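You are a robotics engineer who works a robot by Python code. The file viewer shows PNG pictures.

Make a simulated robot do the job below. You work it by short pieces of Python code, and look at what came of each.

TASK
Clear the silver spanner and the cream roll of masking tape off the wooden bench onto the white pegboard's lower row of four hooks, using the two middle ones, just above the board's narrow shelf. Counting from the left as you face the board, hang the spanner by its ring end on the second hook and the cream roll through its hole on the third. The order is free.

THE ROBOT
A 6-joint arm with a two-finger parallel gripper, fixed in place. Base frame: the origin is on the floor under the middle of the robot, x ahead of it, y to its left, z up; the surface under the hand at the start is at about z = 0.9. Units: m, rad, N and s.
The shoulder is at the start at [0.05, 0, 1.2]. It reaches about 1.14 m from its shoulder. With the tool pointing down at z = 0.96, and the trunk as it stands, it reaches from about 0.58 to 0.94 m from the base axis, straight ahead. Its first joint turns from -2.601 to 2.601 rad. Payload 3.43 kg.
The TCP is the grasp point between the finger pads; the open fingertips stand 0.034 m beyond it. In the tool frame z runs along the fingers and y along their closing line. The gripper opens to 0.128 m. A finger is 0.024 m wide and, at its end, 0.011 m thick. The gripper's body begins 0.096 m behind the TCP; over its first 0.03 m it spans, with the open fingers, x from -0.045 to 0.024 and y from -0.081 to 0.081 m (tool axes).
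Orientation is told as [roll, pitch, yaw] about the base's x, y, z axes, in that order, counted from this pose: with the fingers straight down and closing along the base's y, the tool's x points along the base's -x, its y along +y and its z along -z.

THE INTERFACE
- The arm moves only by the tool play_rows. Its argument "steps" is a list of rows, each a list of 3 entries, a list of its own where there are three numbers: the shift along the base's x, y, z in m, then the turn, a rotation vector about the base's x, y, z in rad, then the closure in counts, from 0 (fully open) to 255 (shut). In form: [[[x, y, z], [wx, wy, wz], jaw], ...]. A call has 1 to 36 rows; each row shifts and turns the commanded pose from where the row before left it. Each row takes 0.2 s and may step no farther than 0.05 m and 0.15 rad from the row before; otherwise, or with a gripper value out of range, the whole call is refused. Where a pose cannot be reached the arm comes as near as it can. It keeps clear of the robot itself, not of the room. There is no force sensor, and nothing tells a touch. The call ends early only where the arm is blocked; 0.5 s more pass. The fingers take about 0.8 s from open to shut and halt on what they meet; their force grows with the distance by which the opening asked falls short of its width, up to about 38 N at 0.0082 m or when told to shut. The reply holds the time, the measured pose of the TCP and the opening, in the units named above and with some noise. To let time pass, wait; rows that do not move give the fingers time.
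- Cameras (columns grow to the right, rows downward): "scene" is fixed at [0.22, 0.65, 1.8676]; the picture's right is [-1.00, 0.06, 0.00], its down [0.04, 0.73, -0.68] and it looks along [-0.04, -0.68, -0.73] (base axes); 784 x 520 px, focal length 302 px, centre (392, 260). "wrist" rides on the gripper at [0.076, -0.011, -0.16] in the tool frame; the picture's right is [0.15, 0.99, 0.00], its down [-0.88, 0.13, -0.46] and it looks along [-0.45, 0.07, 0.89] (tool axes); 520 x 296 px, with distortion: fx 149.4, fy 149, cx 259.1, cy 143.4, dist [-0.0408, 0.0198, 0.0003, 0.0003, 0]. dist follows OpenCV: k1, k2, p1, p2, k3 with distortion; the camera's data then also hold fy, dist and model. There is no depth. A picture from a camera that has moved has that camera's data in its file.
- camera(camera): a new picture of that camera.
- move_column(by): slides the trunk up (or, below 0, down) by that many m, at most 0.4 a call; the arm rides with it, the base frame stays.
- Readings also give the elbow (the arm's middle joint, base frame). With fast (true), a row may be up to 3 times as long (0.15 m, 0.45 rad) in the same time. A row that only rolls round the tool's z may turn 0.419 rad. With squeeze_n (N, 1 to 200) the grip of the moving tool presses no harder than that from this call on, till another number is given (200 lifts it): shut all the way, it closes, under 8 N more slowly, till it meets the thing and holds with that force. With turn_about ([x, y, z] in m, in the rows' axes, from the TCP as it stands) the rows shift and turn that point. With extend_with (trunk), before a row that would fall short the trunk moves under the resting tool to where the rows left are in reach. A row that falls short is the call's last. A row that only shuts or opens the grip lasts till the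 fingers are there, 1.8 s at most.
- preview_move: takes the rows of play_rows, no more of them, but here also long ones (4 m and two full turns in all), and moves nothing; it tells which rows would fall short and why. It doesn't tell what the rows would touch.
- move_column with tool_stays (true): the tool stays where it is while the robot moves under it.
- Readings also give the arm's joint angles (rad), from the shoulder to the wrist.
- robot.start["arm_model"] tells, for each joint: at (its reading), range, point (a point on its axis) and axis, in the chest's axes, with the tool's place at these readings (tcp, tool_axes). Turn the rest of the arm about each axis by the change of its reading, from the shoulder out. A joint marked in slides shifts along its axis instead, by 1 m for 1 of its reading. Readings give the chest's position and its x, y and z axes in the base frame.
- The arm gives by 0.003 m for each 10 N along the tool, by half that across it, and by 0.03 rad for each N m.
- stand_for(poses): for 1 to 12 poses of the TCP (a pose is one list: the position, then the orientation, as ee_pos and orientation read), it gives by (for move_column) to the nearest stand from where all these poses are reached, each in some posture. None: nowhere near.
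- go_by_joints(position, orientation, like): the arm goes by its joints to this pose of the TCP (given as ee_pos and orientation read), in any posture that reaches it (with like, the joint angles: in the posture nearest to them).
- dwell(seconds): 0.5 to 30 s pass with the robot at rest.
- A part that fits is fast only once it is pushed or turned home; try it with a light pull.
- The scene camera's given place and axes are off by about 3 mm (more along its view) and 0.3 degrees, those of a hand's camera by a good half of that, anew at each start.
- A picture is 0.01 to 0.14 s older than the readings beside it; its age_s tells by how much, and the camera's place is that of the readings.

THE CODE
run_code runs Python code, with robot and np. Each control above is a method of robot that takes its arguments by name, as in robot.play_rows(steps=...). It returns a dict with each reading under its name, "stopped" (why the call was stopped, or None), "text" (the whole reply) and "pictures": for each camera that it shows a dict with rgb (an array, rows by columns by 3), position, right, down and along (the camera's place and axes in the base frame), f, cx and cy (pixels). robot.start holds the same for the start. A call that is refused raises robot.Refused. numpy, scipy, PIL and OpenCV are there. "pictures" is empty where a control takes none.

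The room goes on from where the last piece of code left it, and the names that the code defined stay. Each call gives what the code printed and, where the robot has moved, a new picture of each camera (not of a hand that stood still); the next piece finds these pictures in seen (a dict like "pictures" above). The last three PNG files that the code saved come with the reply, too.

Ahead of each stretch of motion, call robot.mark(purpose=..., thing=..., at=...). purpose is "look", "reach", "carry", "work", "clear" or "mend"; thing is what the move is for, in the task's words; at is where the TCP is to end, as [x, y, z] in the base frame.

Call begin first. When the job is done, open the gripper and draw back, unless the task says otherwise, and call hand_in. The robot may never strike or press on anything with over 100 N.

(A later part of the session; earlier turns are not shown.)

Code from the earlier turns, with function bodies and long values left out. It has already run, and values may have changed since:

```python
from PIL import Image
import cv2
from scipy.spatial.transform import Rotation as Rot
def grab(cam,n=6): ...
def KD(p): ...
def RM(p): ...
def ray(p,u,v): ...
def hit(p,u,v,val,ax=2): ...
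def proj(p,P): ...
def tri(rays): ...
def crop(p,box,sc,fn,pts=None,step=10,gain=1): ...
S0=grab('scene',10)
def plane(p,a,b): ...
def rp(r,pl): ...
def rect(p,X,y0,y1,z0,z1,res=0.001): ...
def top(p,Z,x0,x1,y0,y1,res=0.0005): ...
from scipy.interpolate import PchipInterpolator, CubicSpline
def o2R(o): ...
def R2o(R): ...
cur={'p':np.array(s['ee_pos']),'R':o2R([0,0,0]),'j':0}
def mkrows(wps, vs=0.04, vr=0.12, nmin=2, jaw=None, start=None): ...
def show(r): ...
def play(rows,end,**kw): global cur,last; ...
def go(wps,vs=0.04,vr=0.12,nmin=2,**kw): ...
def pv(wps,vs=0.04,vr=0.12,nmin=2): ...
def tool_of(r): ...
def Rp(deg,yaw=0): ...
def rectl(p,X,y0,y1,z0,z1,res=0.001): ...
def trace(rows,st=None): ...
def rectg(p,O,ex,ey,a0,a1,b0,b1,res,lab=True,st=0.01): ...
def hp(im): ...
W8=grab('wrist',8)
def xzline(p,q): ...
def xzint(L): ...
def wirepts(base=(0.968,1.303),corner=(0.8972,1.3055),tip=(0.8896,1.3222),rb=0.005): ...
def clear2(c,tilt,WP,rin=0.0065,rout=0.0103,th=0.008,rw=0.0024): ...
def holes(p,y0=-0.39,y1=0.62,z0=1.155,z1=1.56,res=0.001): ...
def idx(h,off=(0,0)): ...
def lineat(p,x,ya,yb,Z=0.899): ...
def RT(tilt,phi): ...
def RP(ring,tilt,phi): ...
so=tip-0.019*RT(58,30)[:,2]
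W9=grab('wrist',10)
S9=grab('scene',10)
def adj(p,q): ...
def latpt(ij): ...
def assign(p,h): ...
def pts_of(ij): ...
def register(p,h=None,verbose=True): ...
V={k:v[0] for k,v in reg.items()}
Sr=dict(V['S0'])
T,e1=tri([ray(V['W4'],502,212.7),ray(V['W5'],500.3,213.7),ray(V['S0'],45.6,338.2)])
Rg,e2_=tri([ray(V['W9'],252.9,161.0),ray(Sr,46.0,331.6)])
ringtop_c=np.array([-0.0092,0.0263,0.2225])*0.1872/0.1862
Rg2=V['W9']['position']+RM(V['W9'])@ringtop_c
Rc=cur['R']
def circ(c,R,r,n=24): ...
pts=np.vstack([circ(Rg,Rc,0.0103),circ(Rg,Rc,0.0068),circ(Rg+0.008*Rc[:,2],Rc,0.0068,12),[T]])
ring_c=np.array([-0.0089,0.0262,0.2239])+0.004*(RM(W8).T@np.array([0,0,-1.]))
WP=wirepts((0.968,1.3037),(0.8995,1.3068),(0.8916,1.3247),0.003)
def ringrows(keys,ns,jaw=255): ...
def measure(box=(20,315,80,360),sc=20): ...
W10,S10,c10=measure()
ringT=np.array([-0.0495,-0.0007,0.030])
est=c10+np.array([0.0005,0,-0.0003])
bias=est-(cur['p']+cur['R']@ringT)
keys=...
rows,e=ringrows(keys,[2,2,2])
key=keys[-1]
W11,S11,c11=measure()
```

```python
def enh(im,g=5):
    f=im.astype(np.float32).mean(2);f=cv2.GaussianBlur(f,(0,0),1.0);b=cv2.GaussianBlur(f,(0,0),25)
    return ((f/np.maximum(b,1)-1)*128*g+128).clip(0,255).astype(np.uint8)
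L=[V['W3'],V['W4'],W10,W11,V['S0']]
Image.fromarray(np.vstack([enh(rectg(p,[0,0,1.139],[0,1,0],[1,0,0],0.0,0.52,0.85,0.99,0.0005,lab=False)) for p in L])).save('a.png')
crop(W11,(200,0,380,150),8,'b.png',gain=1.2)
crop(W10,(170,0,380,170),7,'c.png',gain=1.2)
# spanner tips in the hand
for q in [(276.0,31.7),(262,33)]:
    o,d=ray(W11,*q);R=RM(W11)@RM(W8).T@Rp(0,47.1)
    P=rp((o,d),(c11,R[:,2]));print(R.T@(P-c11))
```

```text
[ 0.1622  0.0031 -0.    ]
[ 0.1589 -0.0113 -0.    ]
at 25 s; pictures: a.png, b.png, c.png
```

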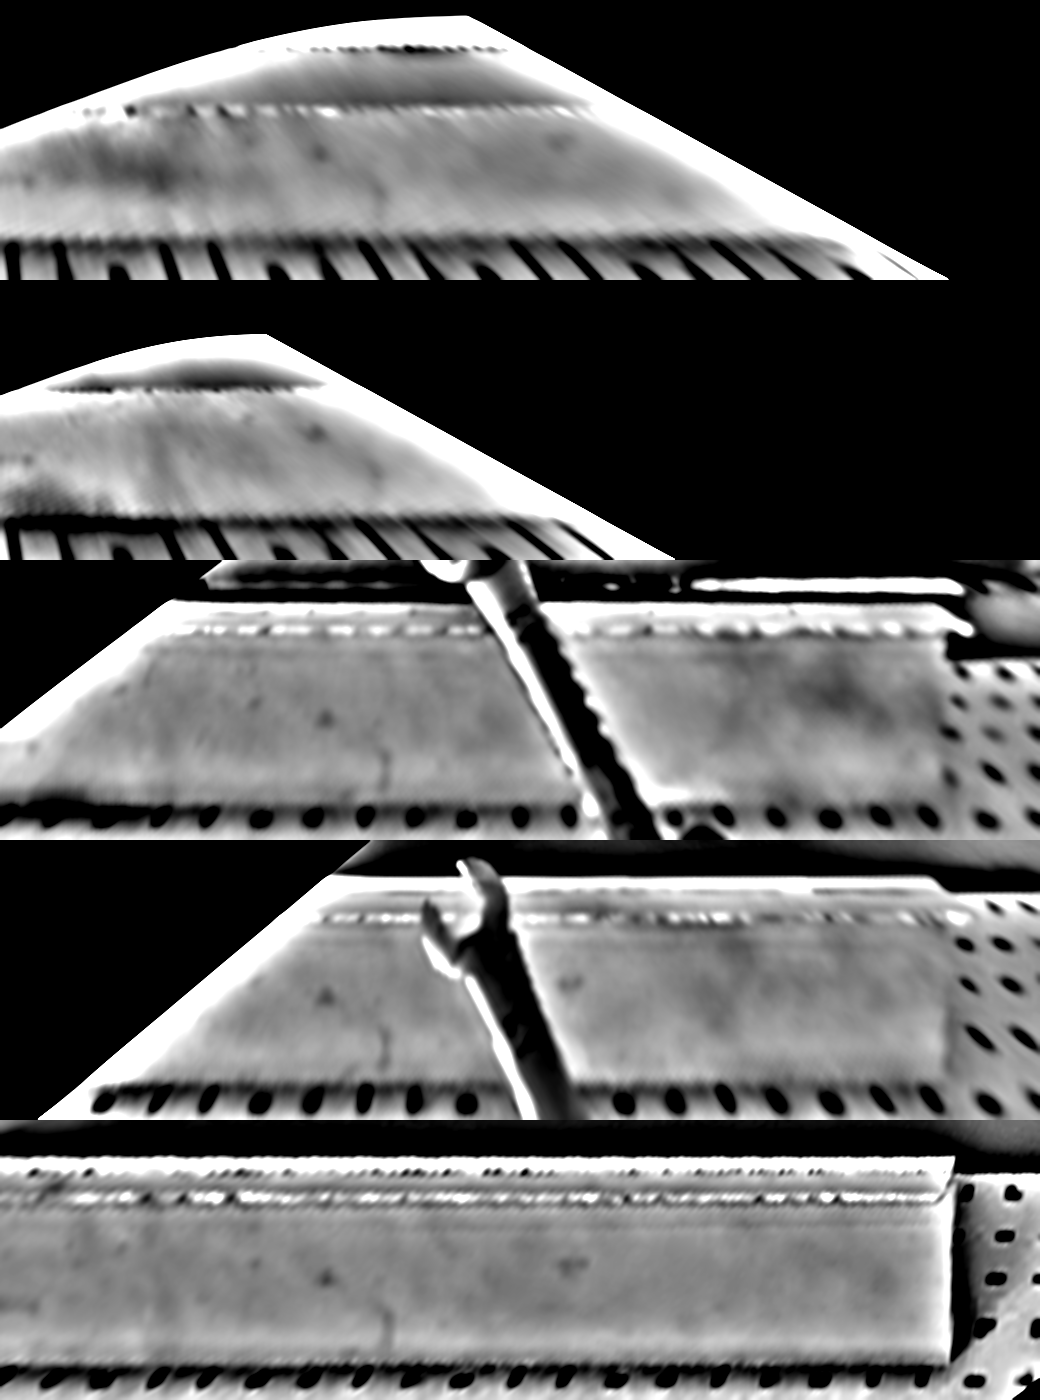

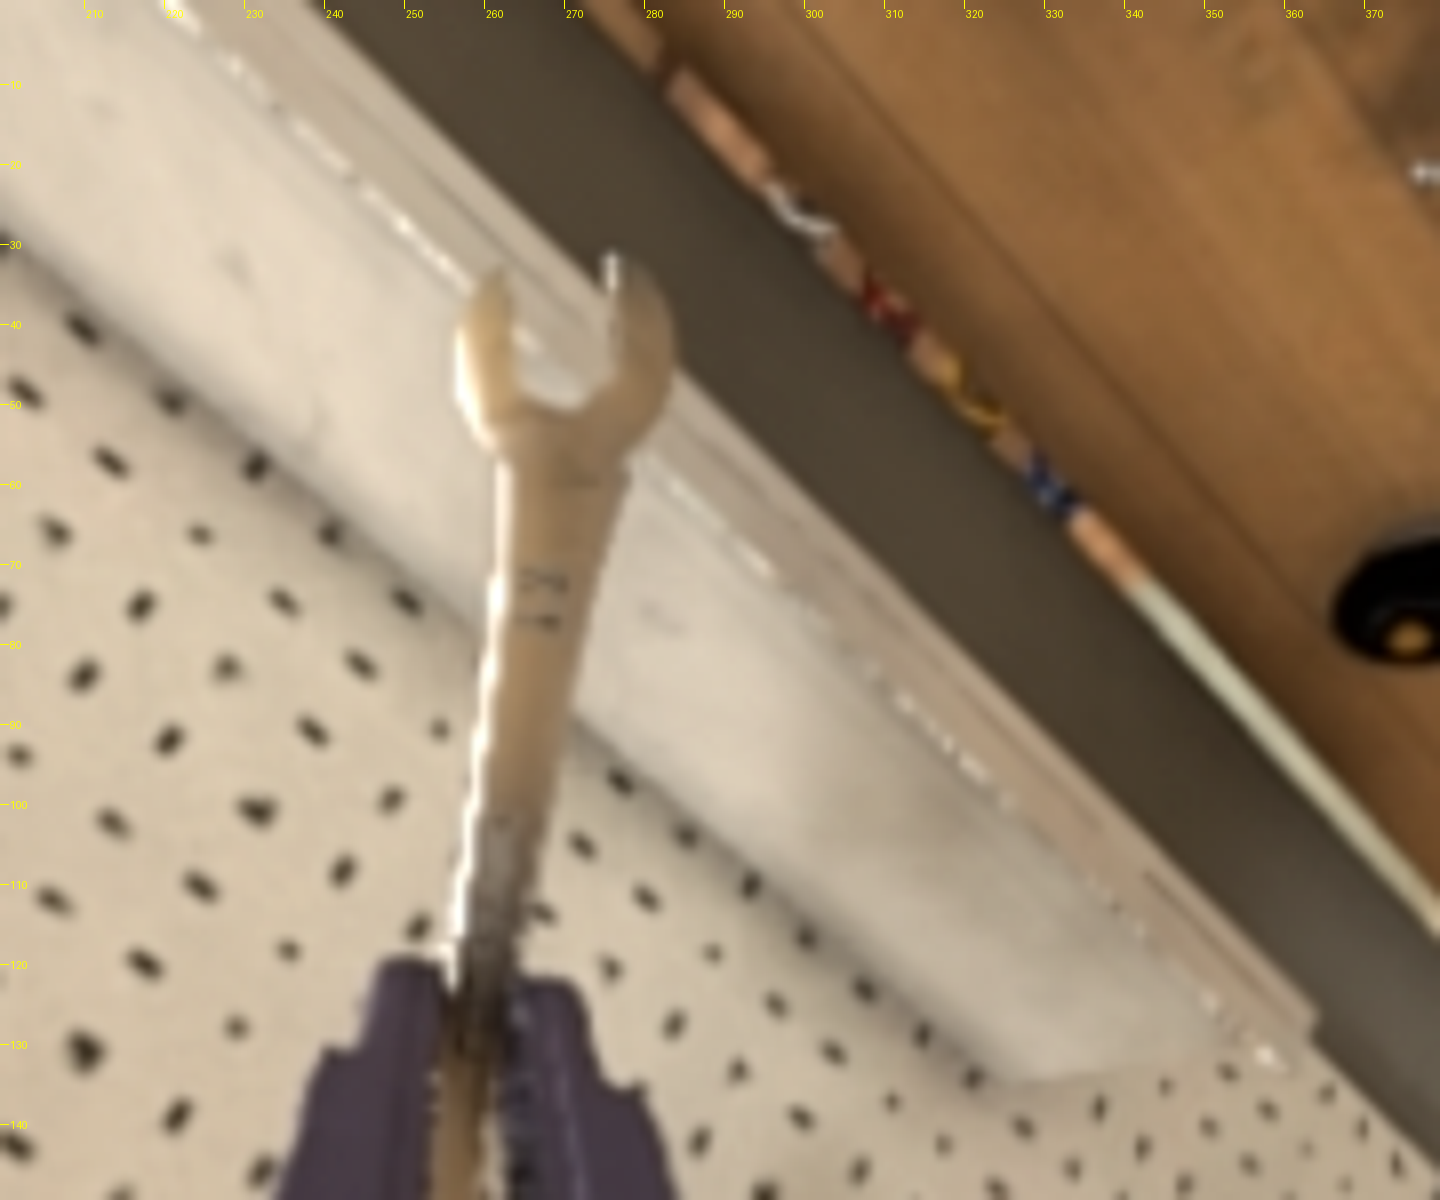

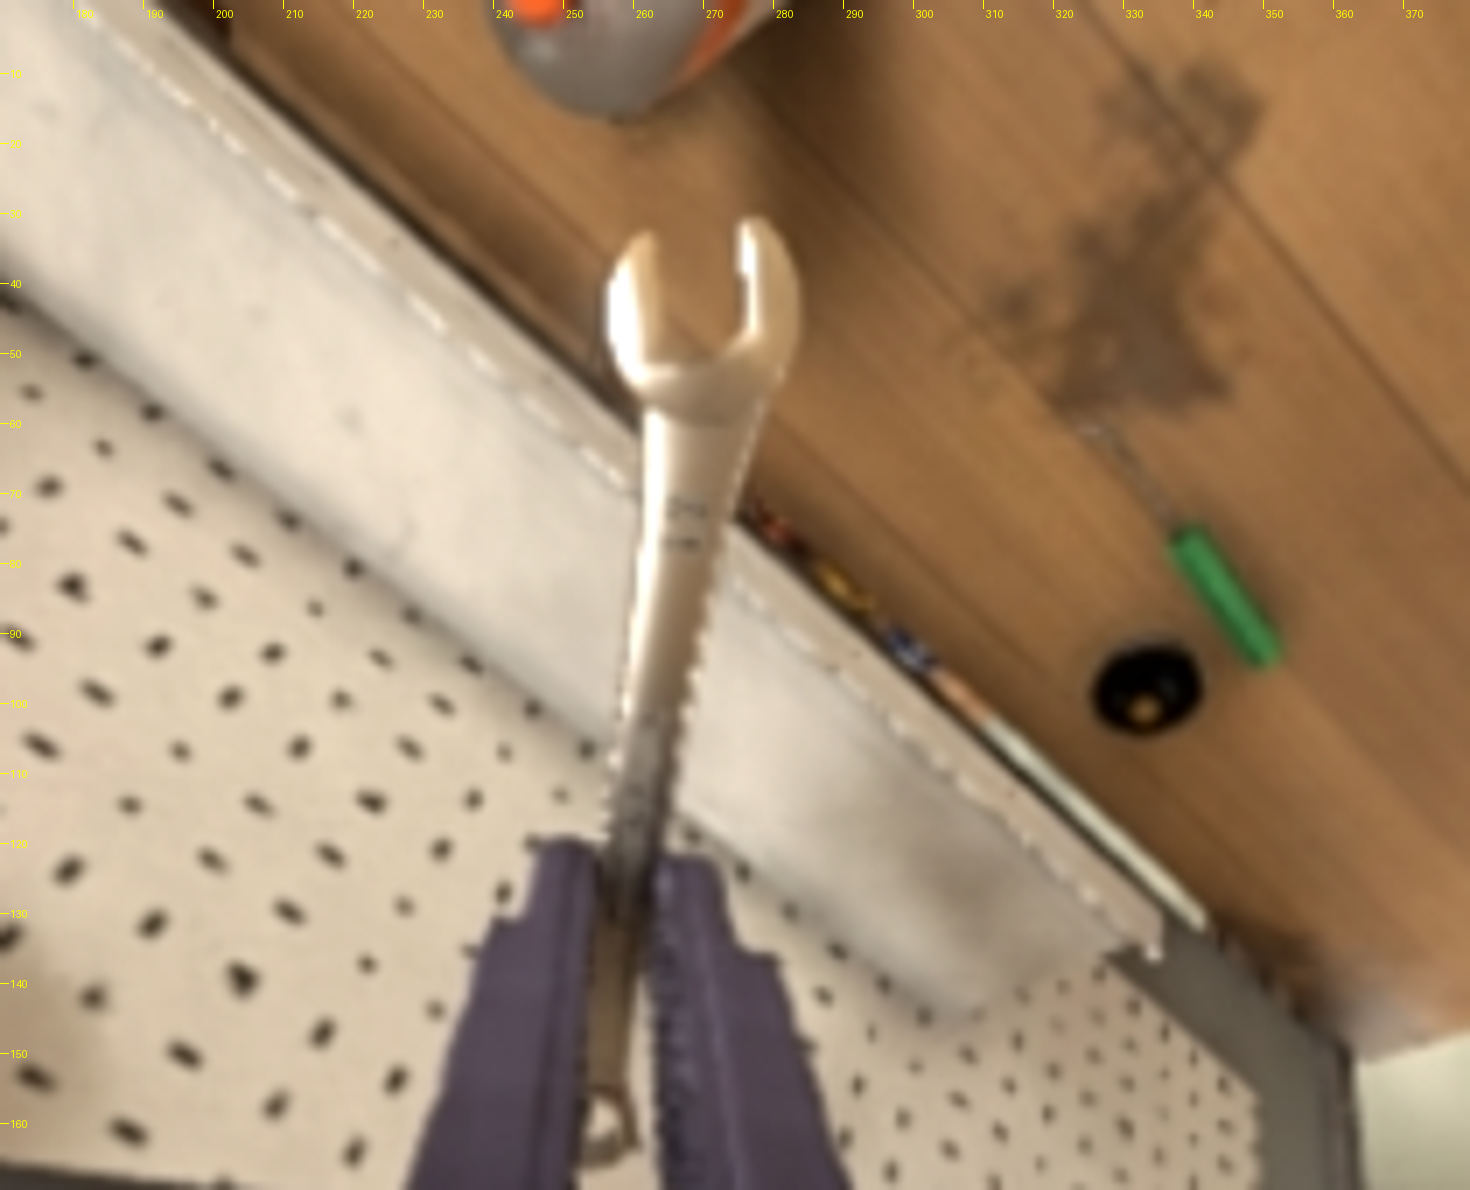

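```python
est=c11-np.array([0.0002,0.0001,0.0002])
bias=est-(cur['p']+cur['R']@ringT);print(bias)
key=(est,39.,30.)
keys=[(np.array([0.9030,0.3104,1.3078]),30,30),(np.array([0.9070,0.3103,1.3067]),19,30),(np.array([0.9125,0.3102,1.3063]),8,27),(np.array([0.9145,0.3102,1.3062]),3.5,14),(np.array([0.9150,0.3102,1.3060]),2.5,0)]
rows,e=ringrows(keys,[3,3,3,3,4])
for p,R,j in trace(rows): print(p+bias+R@(ringT+[0.1625,0.004,0]),end=' ')
txt=robot.preview_move(steps=rows)['text'];print(txt)
if 'every row' in txt:
    play(rows,e);key=keys[-1]
    W12,S12,c12=measure((10,315,110,405),12)
```

```text
[-0.0007 -0.0042 -0.0001]
clear mm [(3.0, 2.2), (2.9, 2.2), (2.9, 2.2), (2.9, 2.2), (3.0, 2.3), (3.1, 2.7), (3.4, 3.1), (3.7, 3.5), (4.0, 3.8), (4.1, 4.0), (4.3, 4.1), (4.3, 4.2), (4.3, 4.2), (4.3, 4.3), (4.3, 4.3), (4.2, 4.4)]
[0.817  0.2328 1.1936] [0.8239 0.2327 1.1888] [0.8316 0.2326 1.1842] [0.8404 0.2326 1.1796] [0.8503 0.2325 1.1754] [0.8605 0.2325 1.1717] [0.8718 0.2335 1.1681] [0.8834 0.2362 1.1643] [0.8921 0.24   1.1611] [0.8977 0.2484 1.1568] [0.9022 0.2618 1.1515] [0.9048 0.2748 1.1479] [0.906  0.2854 1.1457] [0.907  0.2956 1.1444] [0.9077 0.3052 1.1437] [0.9079 0.3142 1.1437] every row is in reach
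{'t': 28.2, 'stopped': None, 'ee_pos': [0.8817, 0.3144, 1.2575], 'orientation': [-0.091, -1.526, 0.093], 'opening': 0.0121, 'joint angles': [-0.492, 1.674, 0.0, 0.148, -1.29, -0.51, 1.271], 'chest position': [0.0001, 0.0004, 1.1992]}
err [-0.0019 -0.0007 -0.0004] [-0.0041  0.001   0.0021]
191 191 dq [-0.435  -3.1495  1.6097 -2.1623  7.363   2.1071] rms px 0.145 sd [0.0629 0.114  0.1317]
ring [0.9154 0.309  1.3062] planned [0.915  0.3102 1.306 ] diff [ 0.0004 -0.0012  0.0002]
at 28 s; pictures: scene, wrist, a.png, b.png, c.png
```

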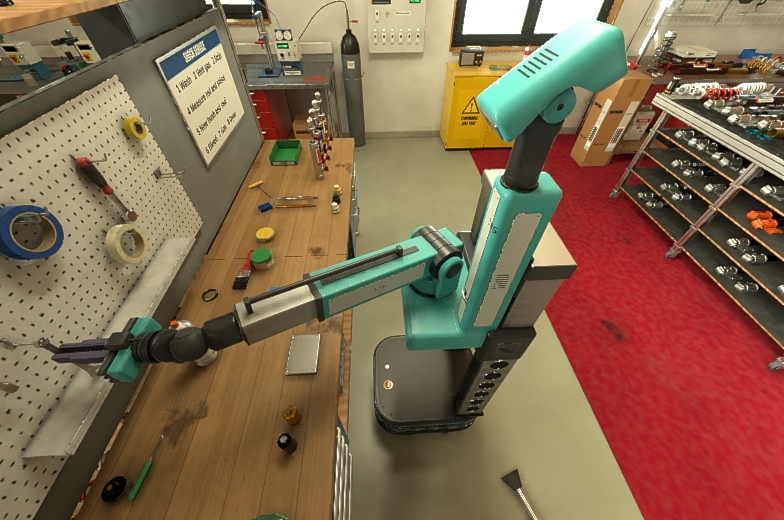

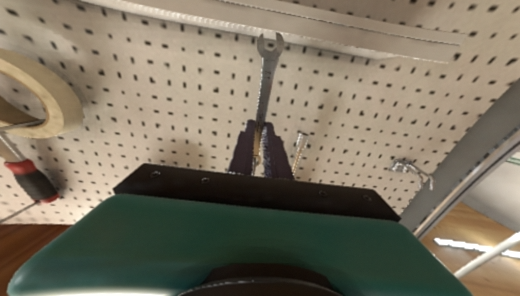

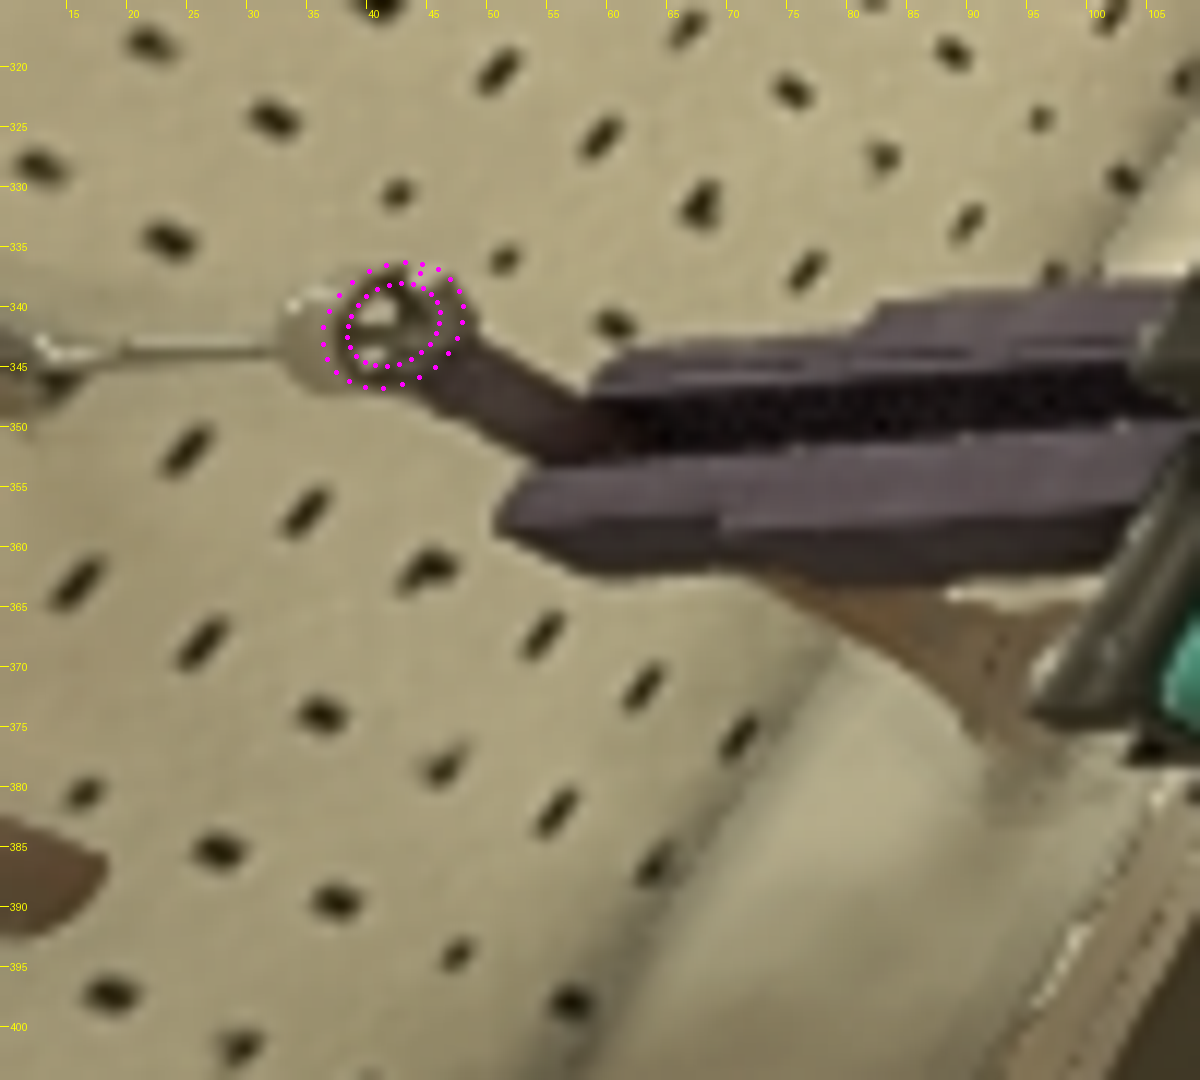

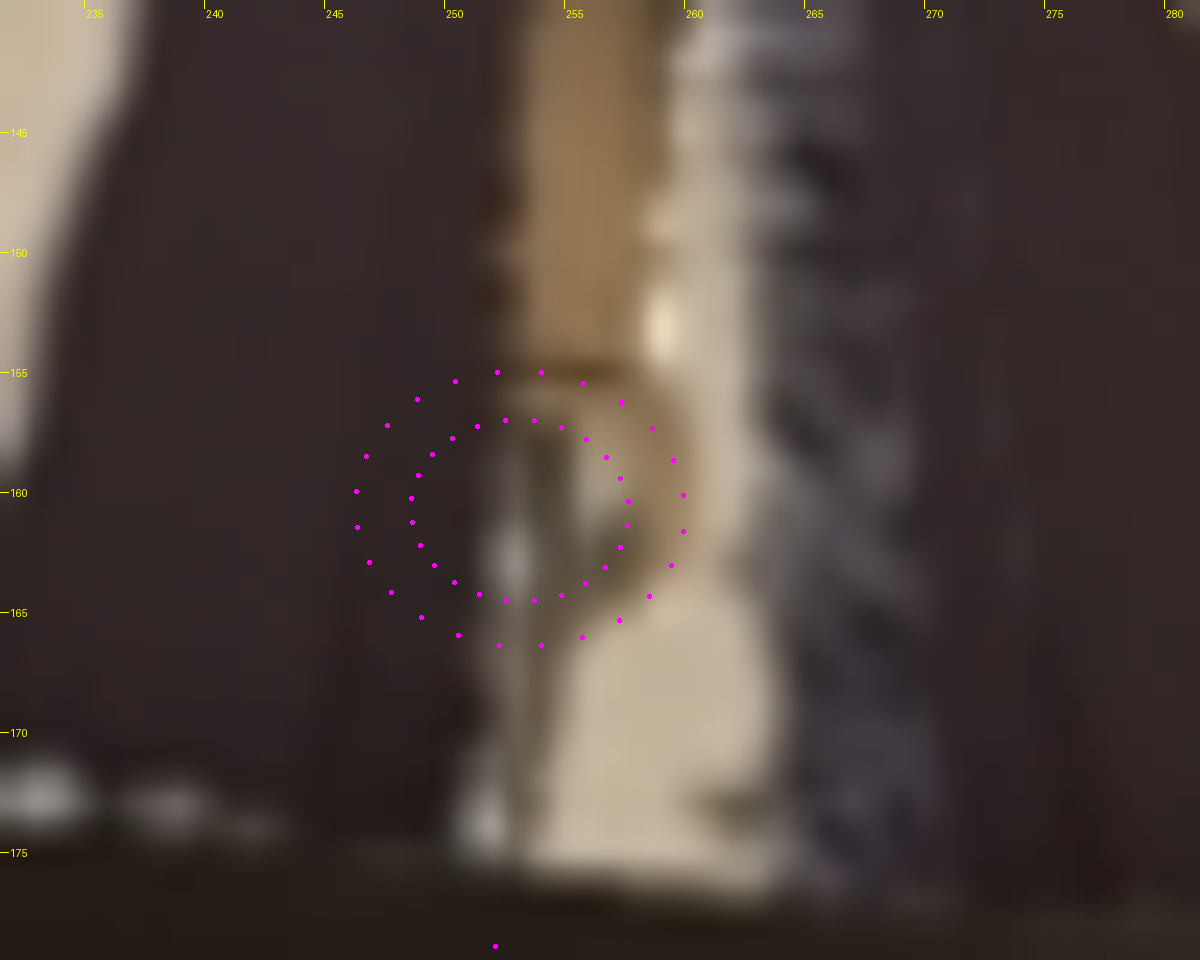

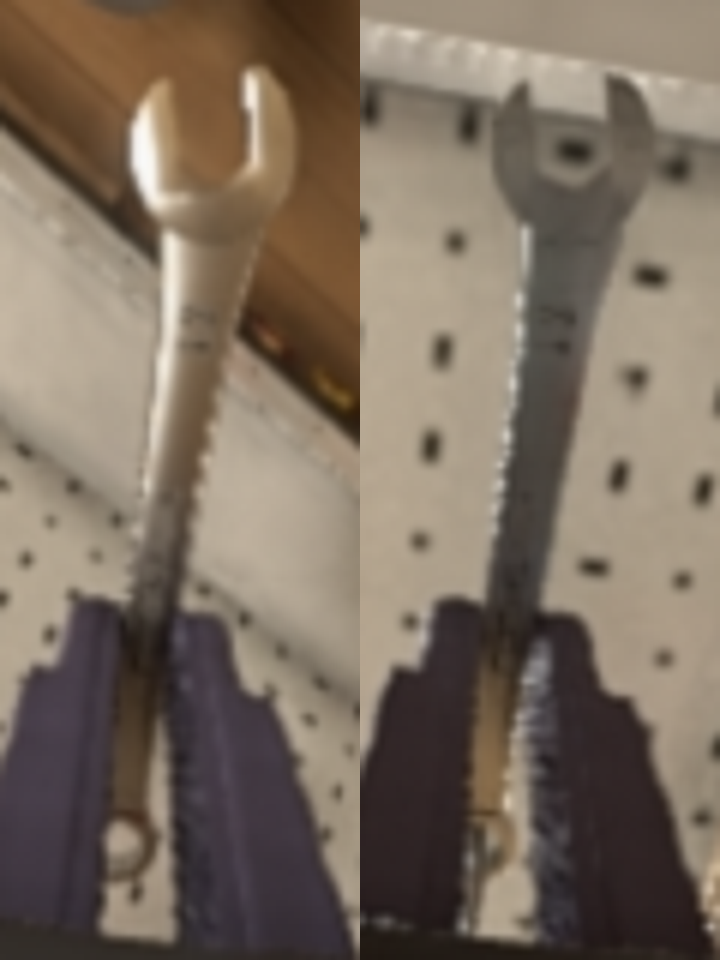

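```python
est=c12.copy();bias=est-(cur['p']+cur['R']@ringT);key=(est,2.5,0.)
keys=[(np.array([0.9152,0.3095,1.3022]),1.2,0)]
rows,e=ringrows(keys,[3])
play(rows,e);key=keys[-1]
W13,S13,c13=measure((10,315,110,405),12)
```

```text
clear mm [(3.1, 5.4), (1.7, 6.8), (0.3, 8.1)]
{'t': 29.2, 'stopped': None, 'ee_pos': [0.8815, 0.3135, 1.2531], 'orientation': [-0.039, -1.548, 0.044], 'opening': 0.0121, 'joint angles': [-0.49, 1.658, 0.0, 0.148, -1.361, -0.499, 1.344], 'chest position': [0.0001, 0.0003, 1.1992]}
err [-0.0029 -0.0021 -0.    ] [-0.0009  0.0018  0.005 ]
189 189 dq [-1.5015 -3.3906  1.4521  1.126   9.5663  1.0154] rms px 0.131 sd [0.0639 0.1134 0.133 ]
ring [0.9155 0.3093 1.3023] planned [0.9152 0.3095 1.3022] diff [ 0.0003 -0.0002  0.0001]
at 29 s; pictures: scene, wrist, a.png, b.png, c.png
```

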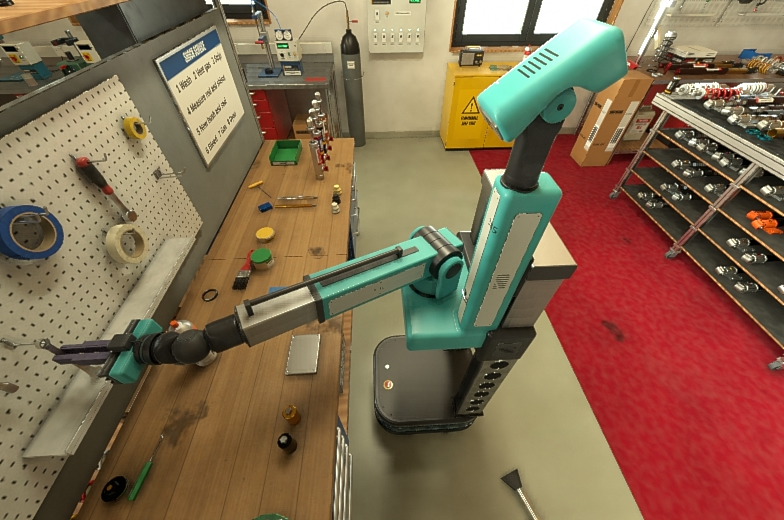

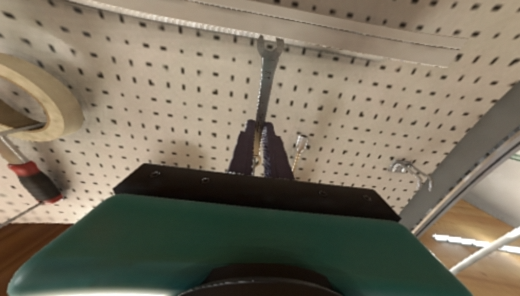

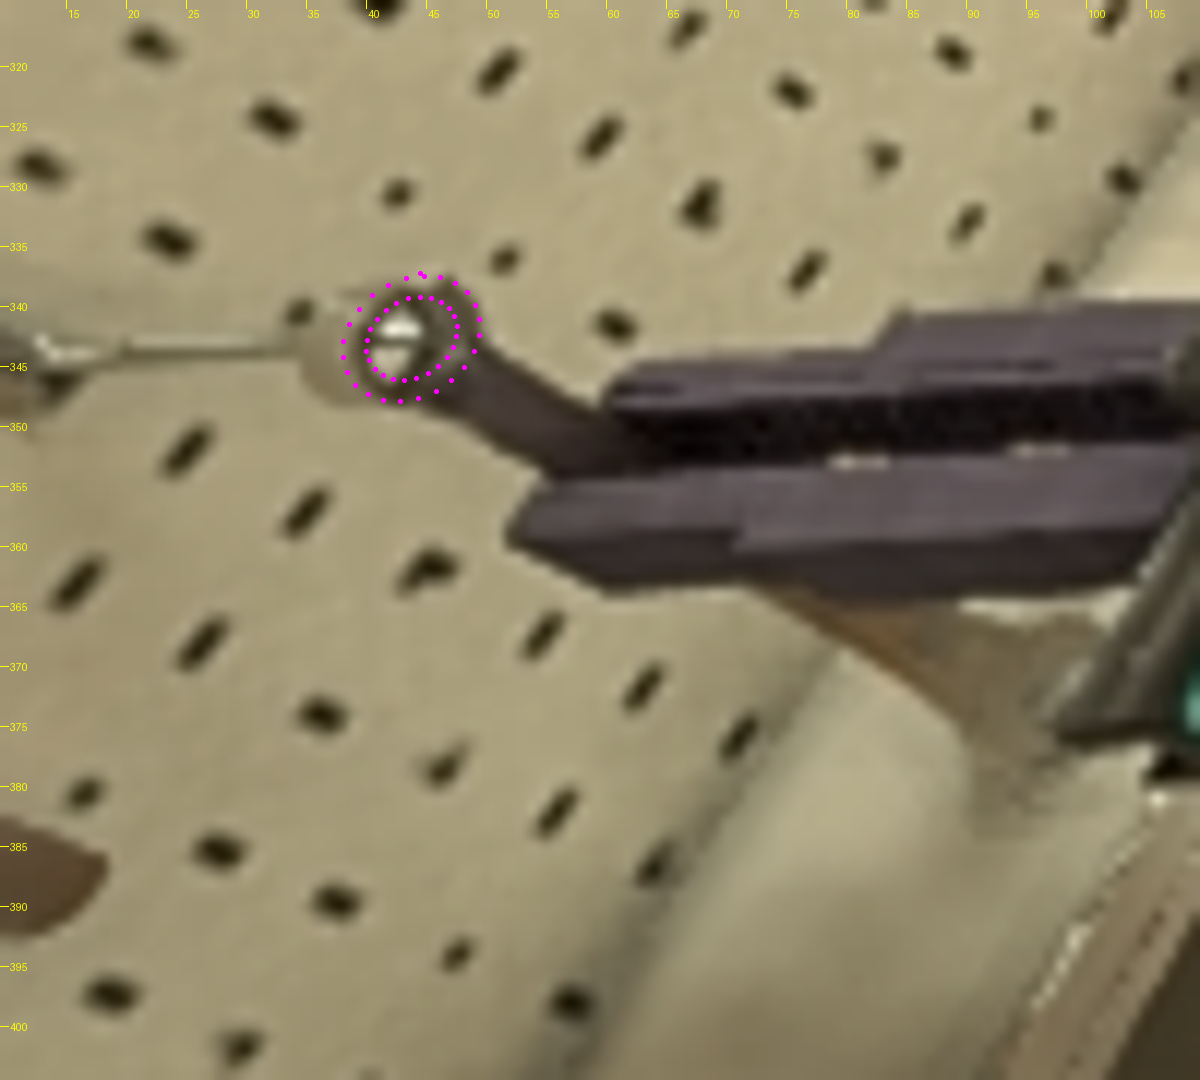

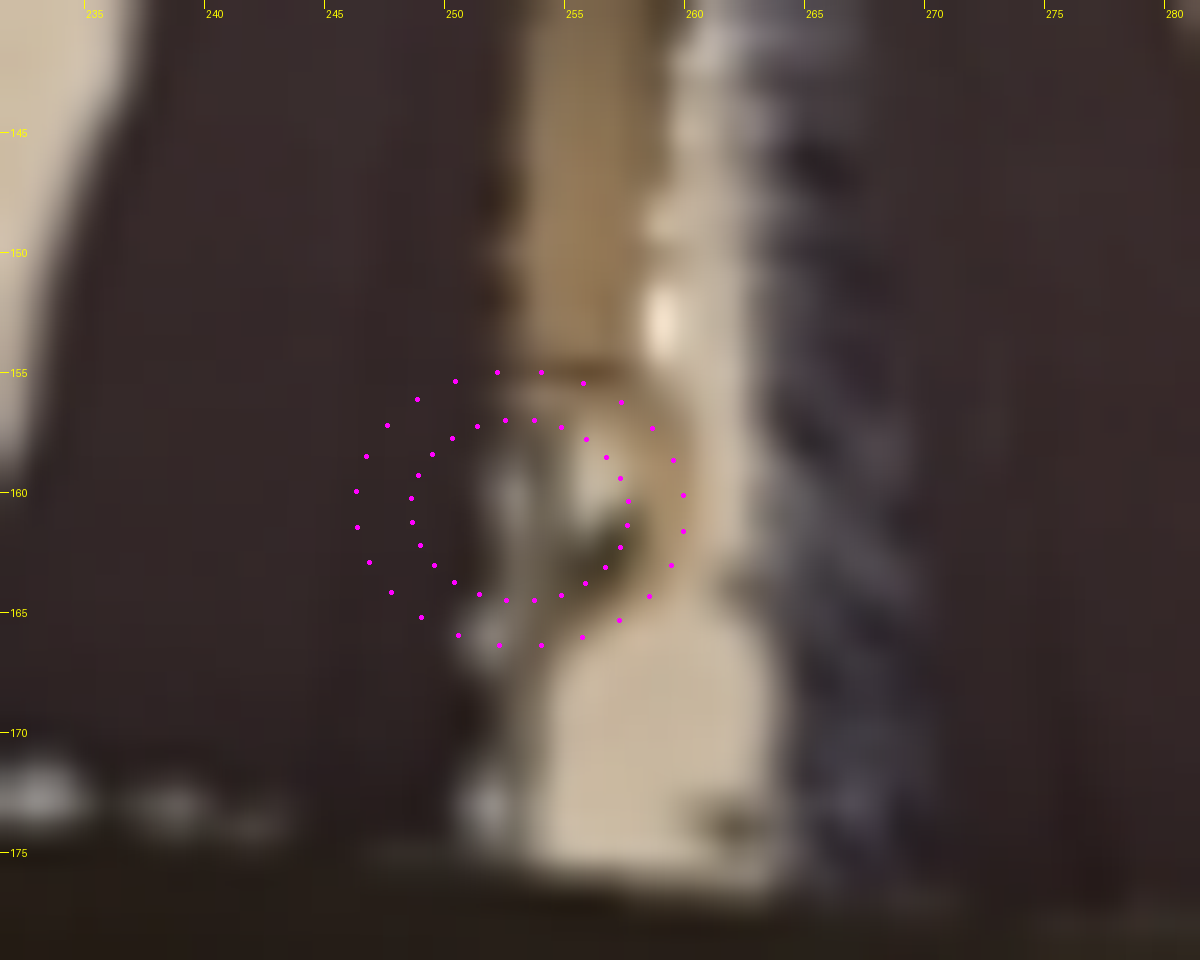

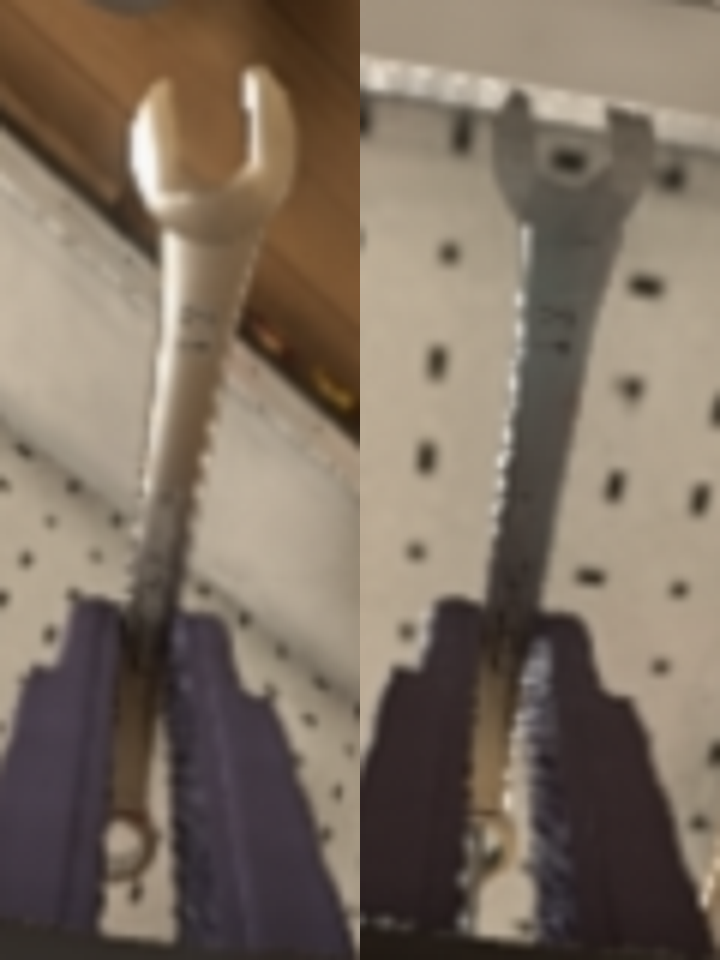

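```python
robot.mark(purpose='clear',thing='silver spanner',at=[0.80,0.315,1.26])
e=dict(cur);e['j']=170
play([[[0,0,0],[0,0,0],170]],e)
W14=grab('wrist',8);S14=grab('scene',8);W14r=register(W14)[0]
crop(S14,(10,315,120,405),12,'a.png',step=5,gain=1.1)
Image.fromarray(np.hstack([rectg(p,[0.9125,0.31,1.30],[0,-1,0],[0,0,-1],-0.035,0.035,-0.03,0.175,0.00016) for p in (W13,W14r)])).save('b.png')
```

```text
{'t': 30.0, 'stopped': None, 'ee_pos': [0.8814, 0.3135, 1.2531], 'orientation': [-0.042, -1.548, 0.044], 'opening': 0.0431, 'joint angles': [-0.49, 1.658, 0.0, 0.148, -1.361, -0.499, 1.344], 'chest position': [-0.0, 0.0003, 1.1993]}
err [-0.003  -0.0021 -0.    ] [-0.001   0.0018  0.002 ]
178 179 dq [-1.5247 -3.4178  0.8827  1.8256  7.5459  0.9632] rms px 0.132 sd [0.0654 0.1186 0.136 ]
at 30 s; pictures: scene, wrist, a.png, b.png
```

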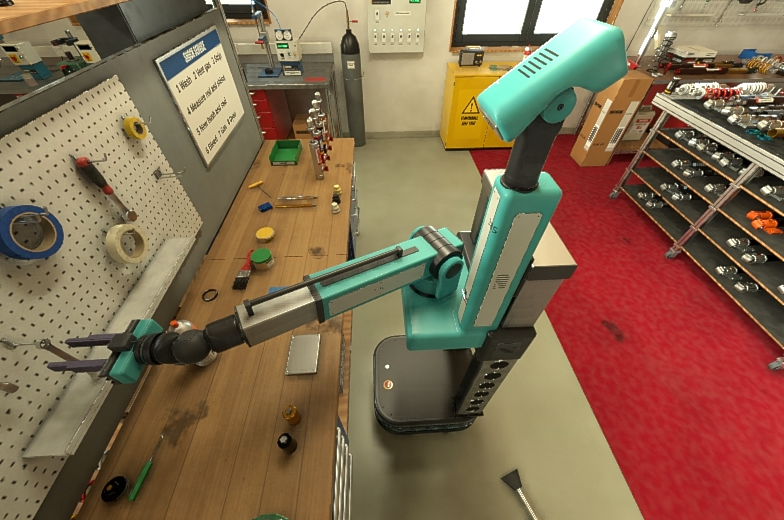

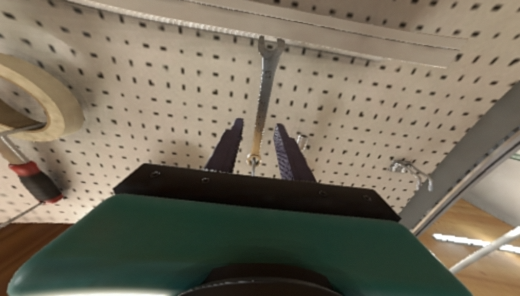

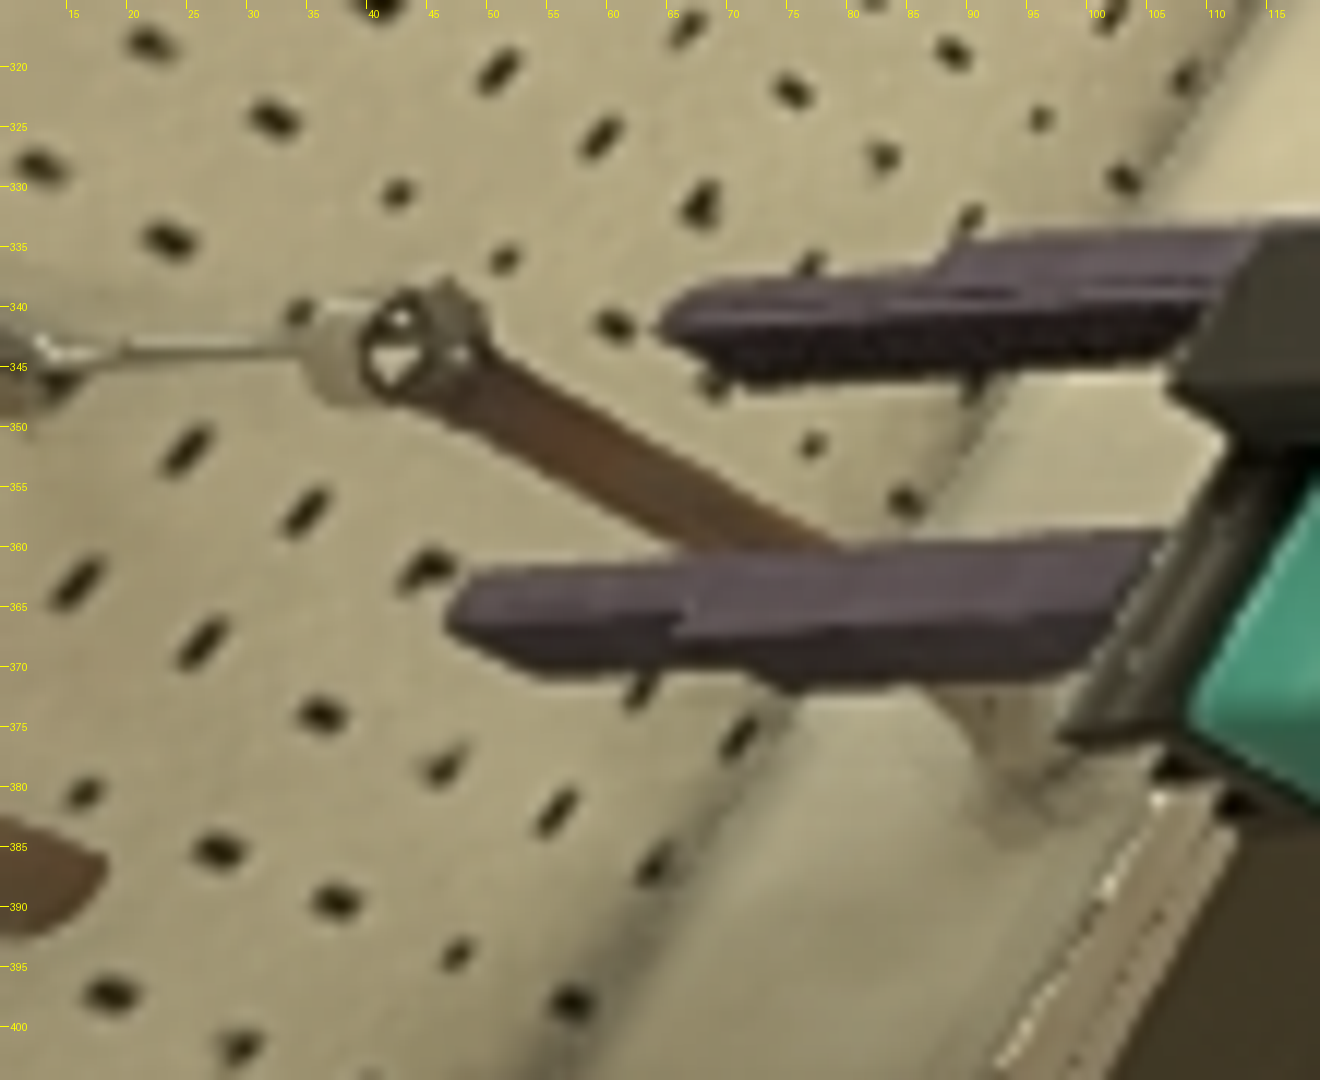

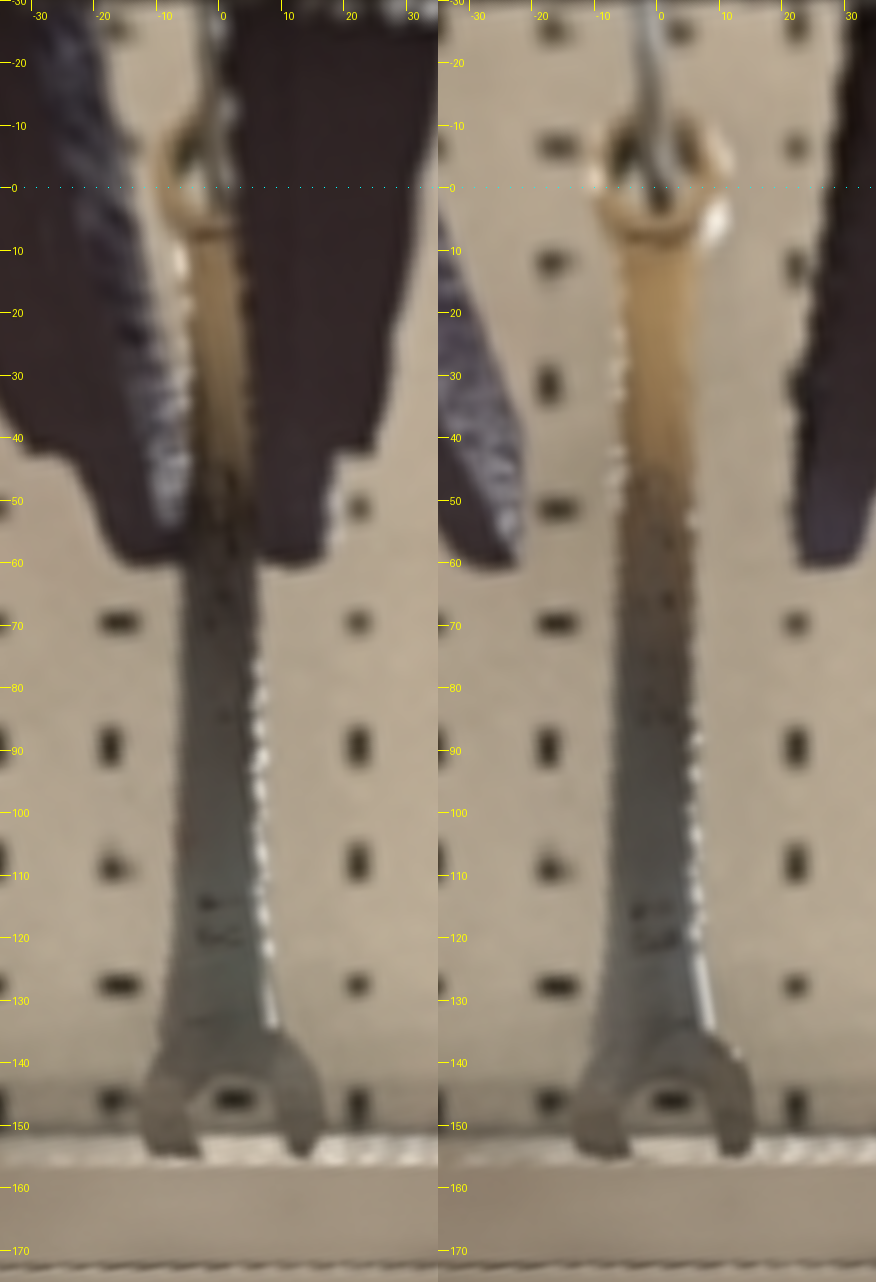

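```python
p0=cur['p'].copy();R=cur['R']
wp=[(p0+[-0.035,0,0],R,150),(p0+[-0.125,0,0.015],R,0)]
rows,e=mkrows(wp,0.035,0.1)
txt=robot.preview_move(steps=rows)['text'];print(txt)
robot.mark(purpose='clear',thing='silver spanner',at=e['p'].round(3).tolist())
play(rows,e)
W15=grab('wrist',8);S15=grab('scene',8);W15r=register(W15)[0]
crop(S15,(10,315,120,405),12,'a.png',step=5,gain=1.1)
Image.fromarray(np.hstack([rectg(p,[0.9125,0.31,1.30],[0,-1,0],[0,0,-1],-0.035,0.035,-0.03,0.175,0.00016) for p in (W14r,W15r)])).save('b.png')
d=np.abs(S15['rgb'].astype(int)-S0['rgb']).max(2)
Image.fromarray(np.hstack([S0['rgb'][80:520,0:360],S15['rgb'][80:520,0:360],np.dstack([(d*4).clip(0,255).astype(np.uint8)]*3)[80:520,0:360]])).resize((1620,660),Image.LANCZOS).save('c.png')
```

```text
every row is in reach
{'t': 31.7, 'stopped': None, 'ee_pos': [0.7584, 0.3158, 1.2681], 'orientation': [-0.064, -1.548, 0.061], 'opening': 0.1281, 'joint angles': [-0.599, 1.702, 0.0, 0.045, -1.344, -0.618, 1.309], 'chest position': [0.0001, 0.0003, 1.1992]}
err [-0.001   0.0002 -0.    ] [-0.0015  0.0018 -0.003 ]
300 301 dq [-0.8211 -2.7099  1.9672  0.0106  5.0106  0.7576] rms px 0.156 sd [0.1012 0.1297 0.2075]
at 32 s; pictures: scene, wrist, a.png, b.png, c.png
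```

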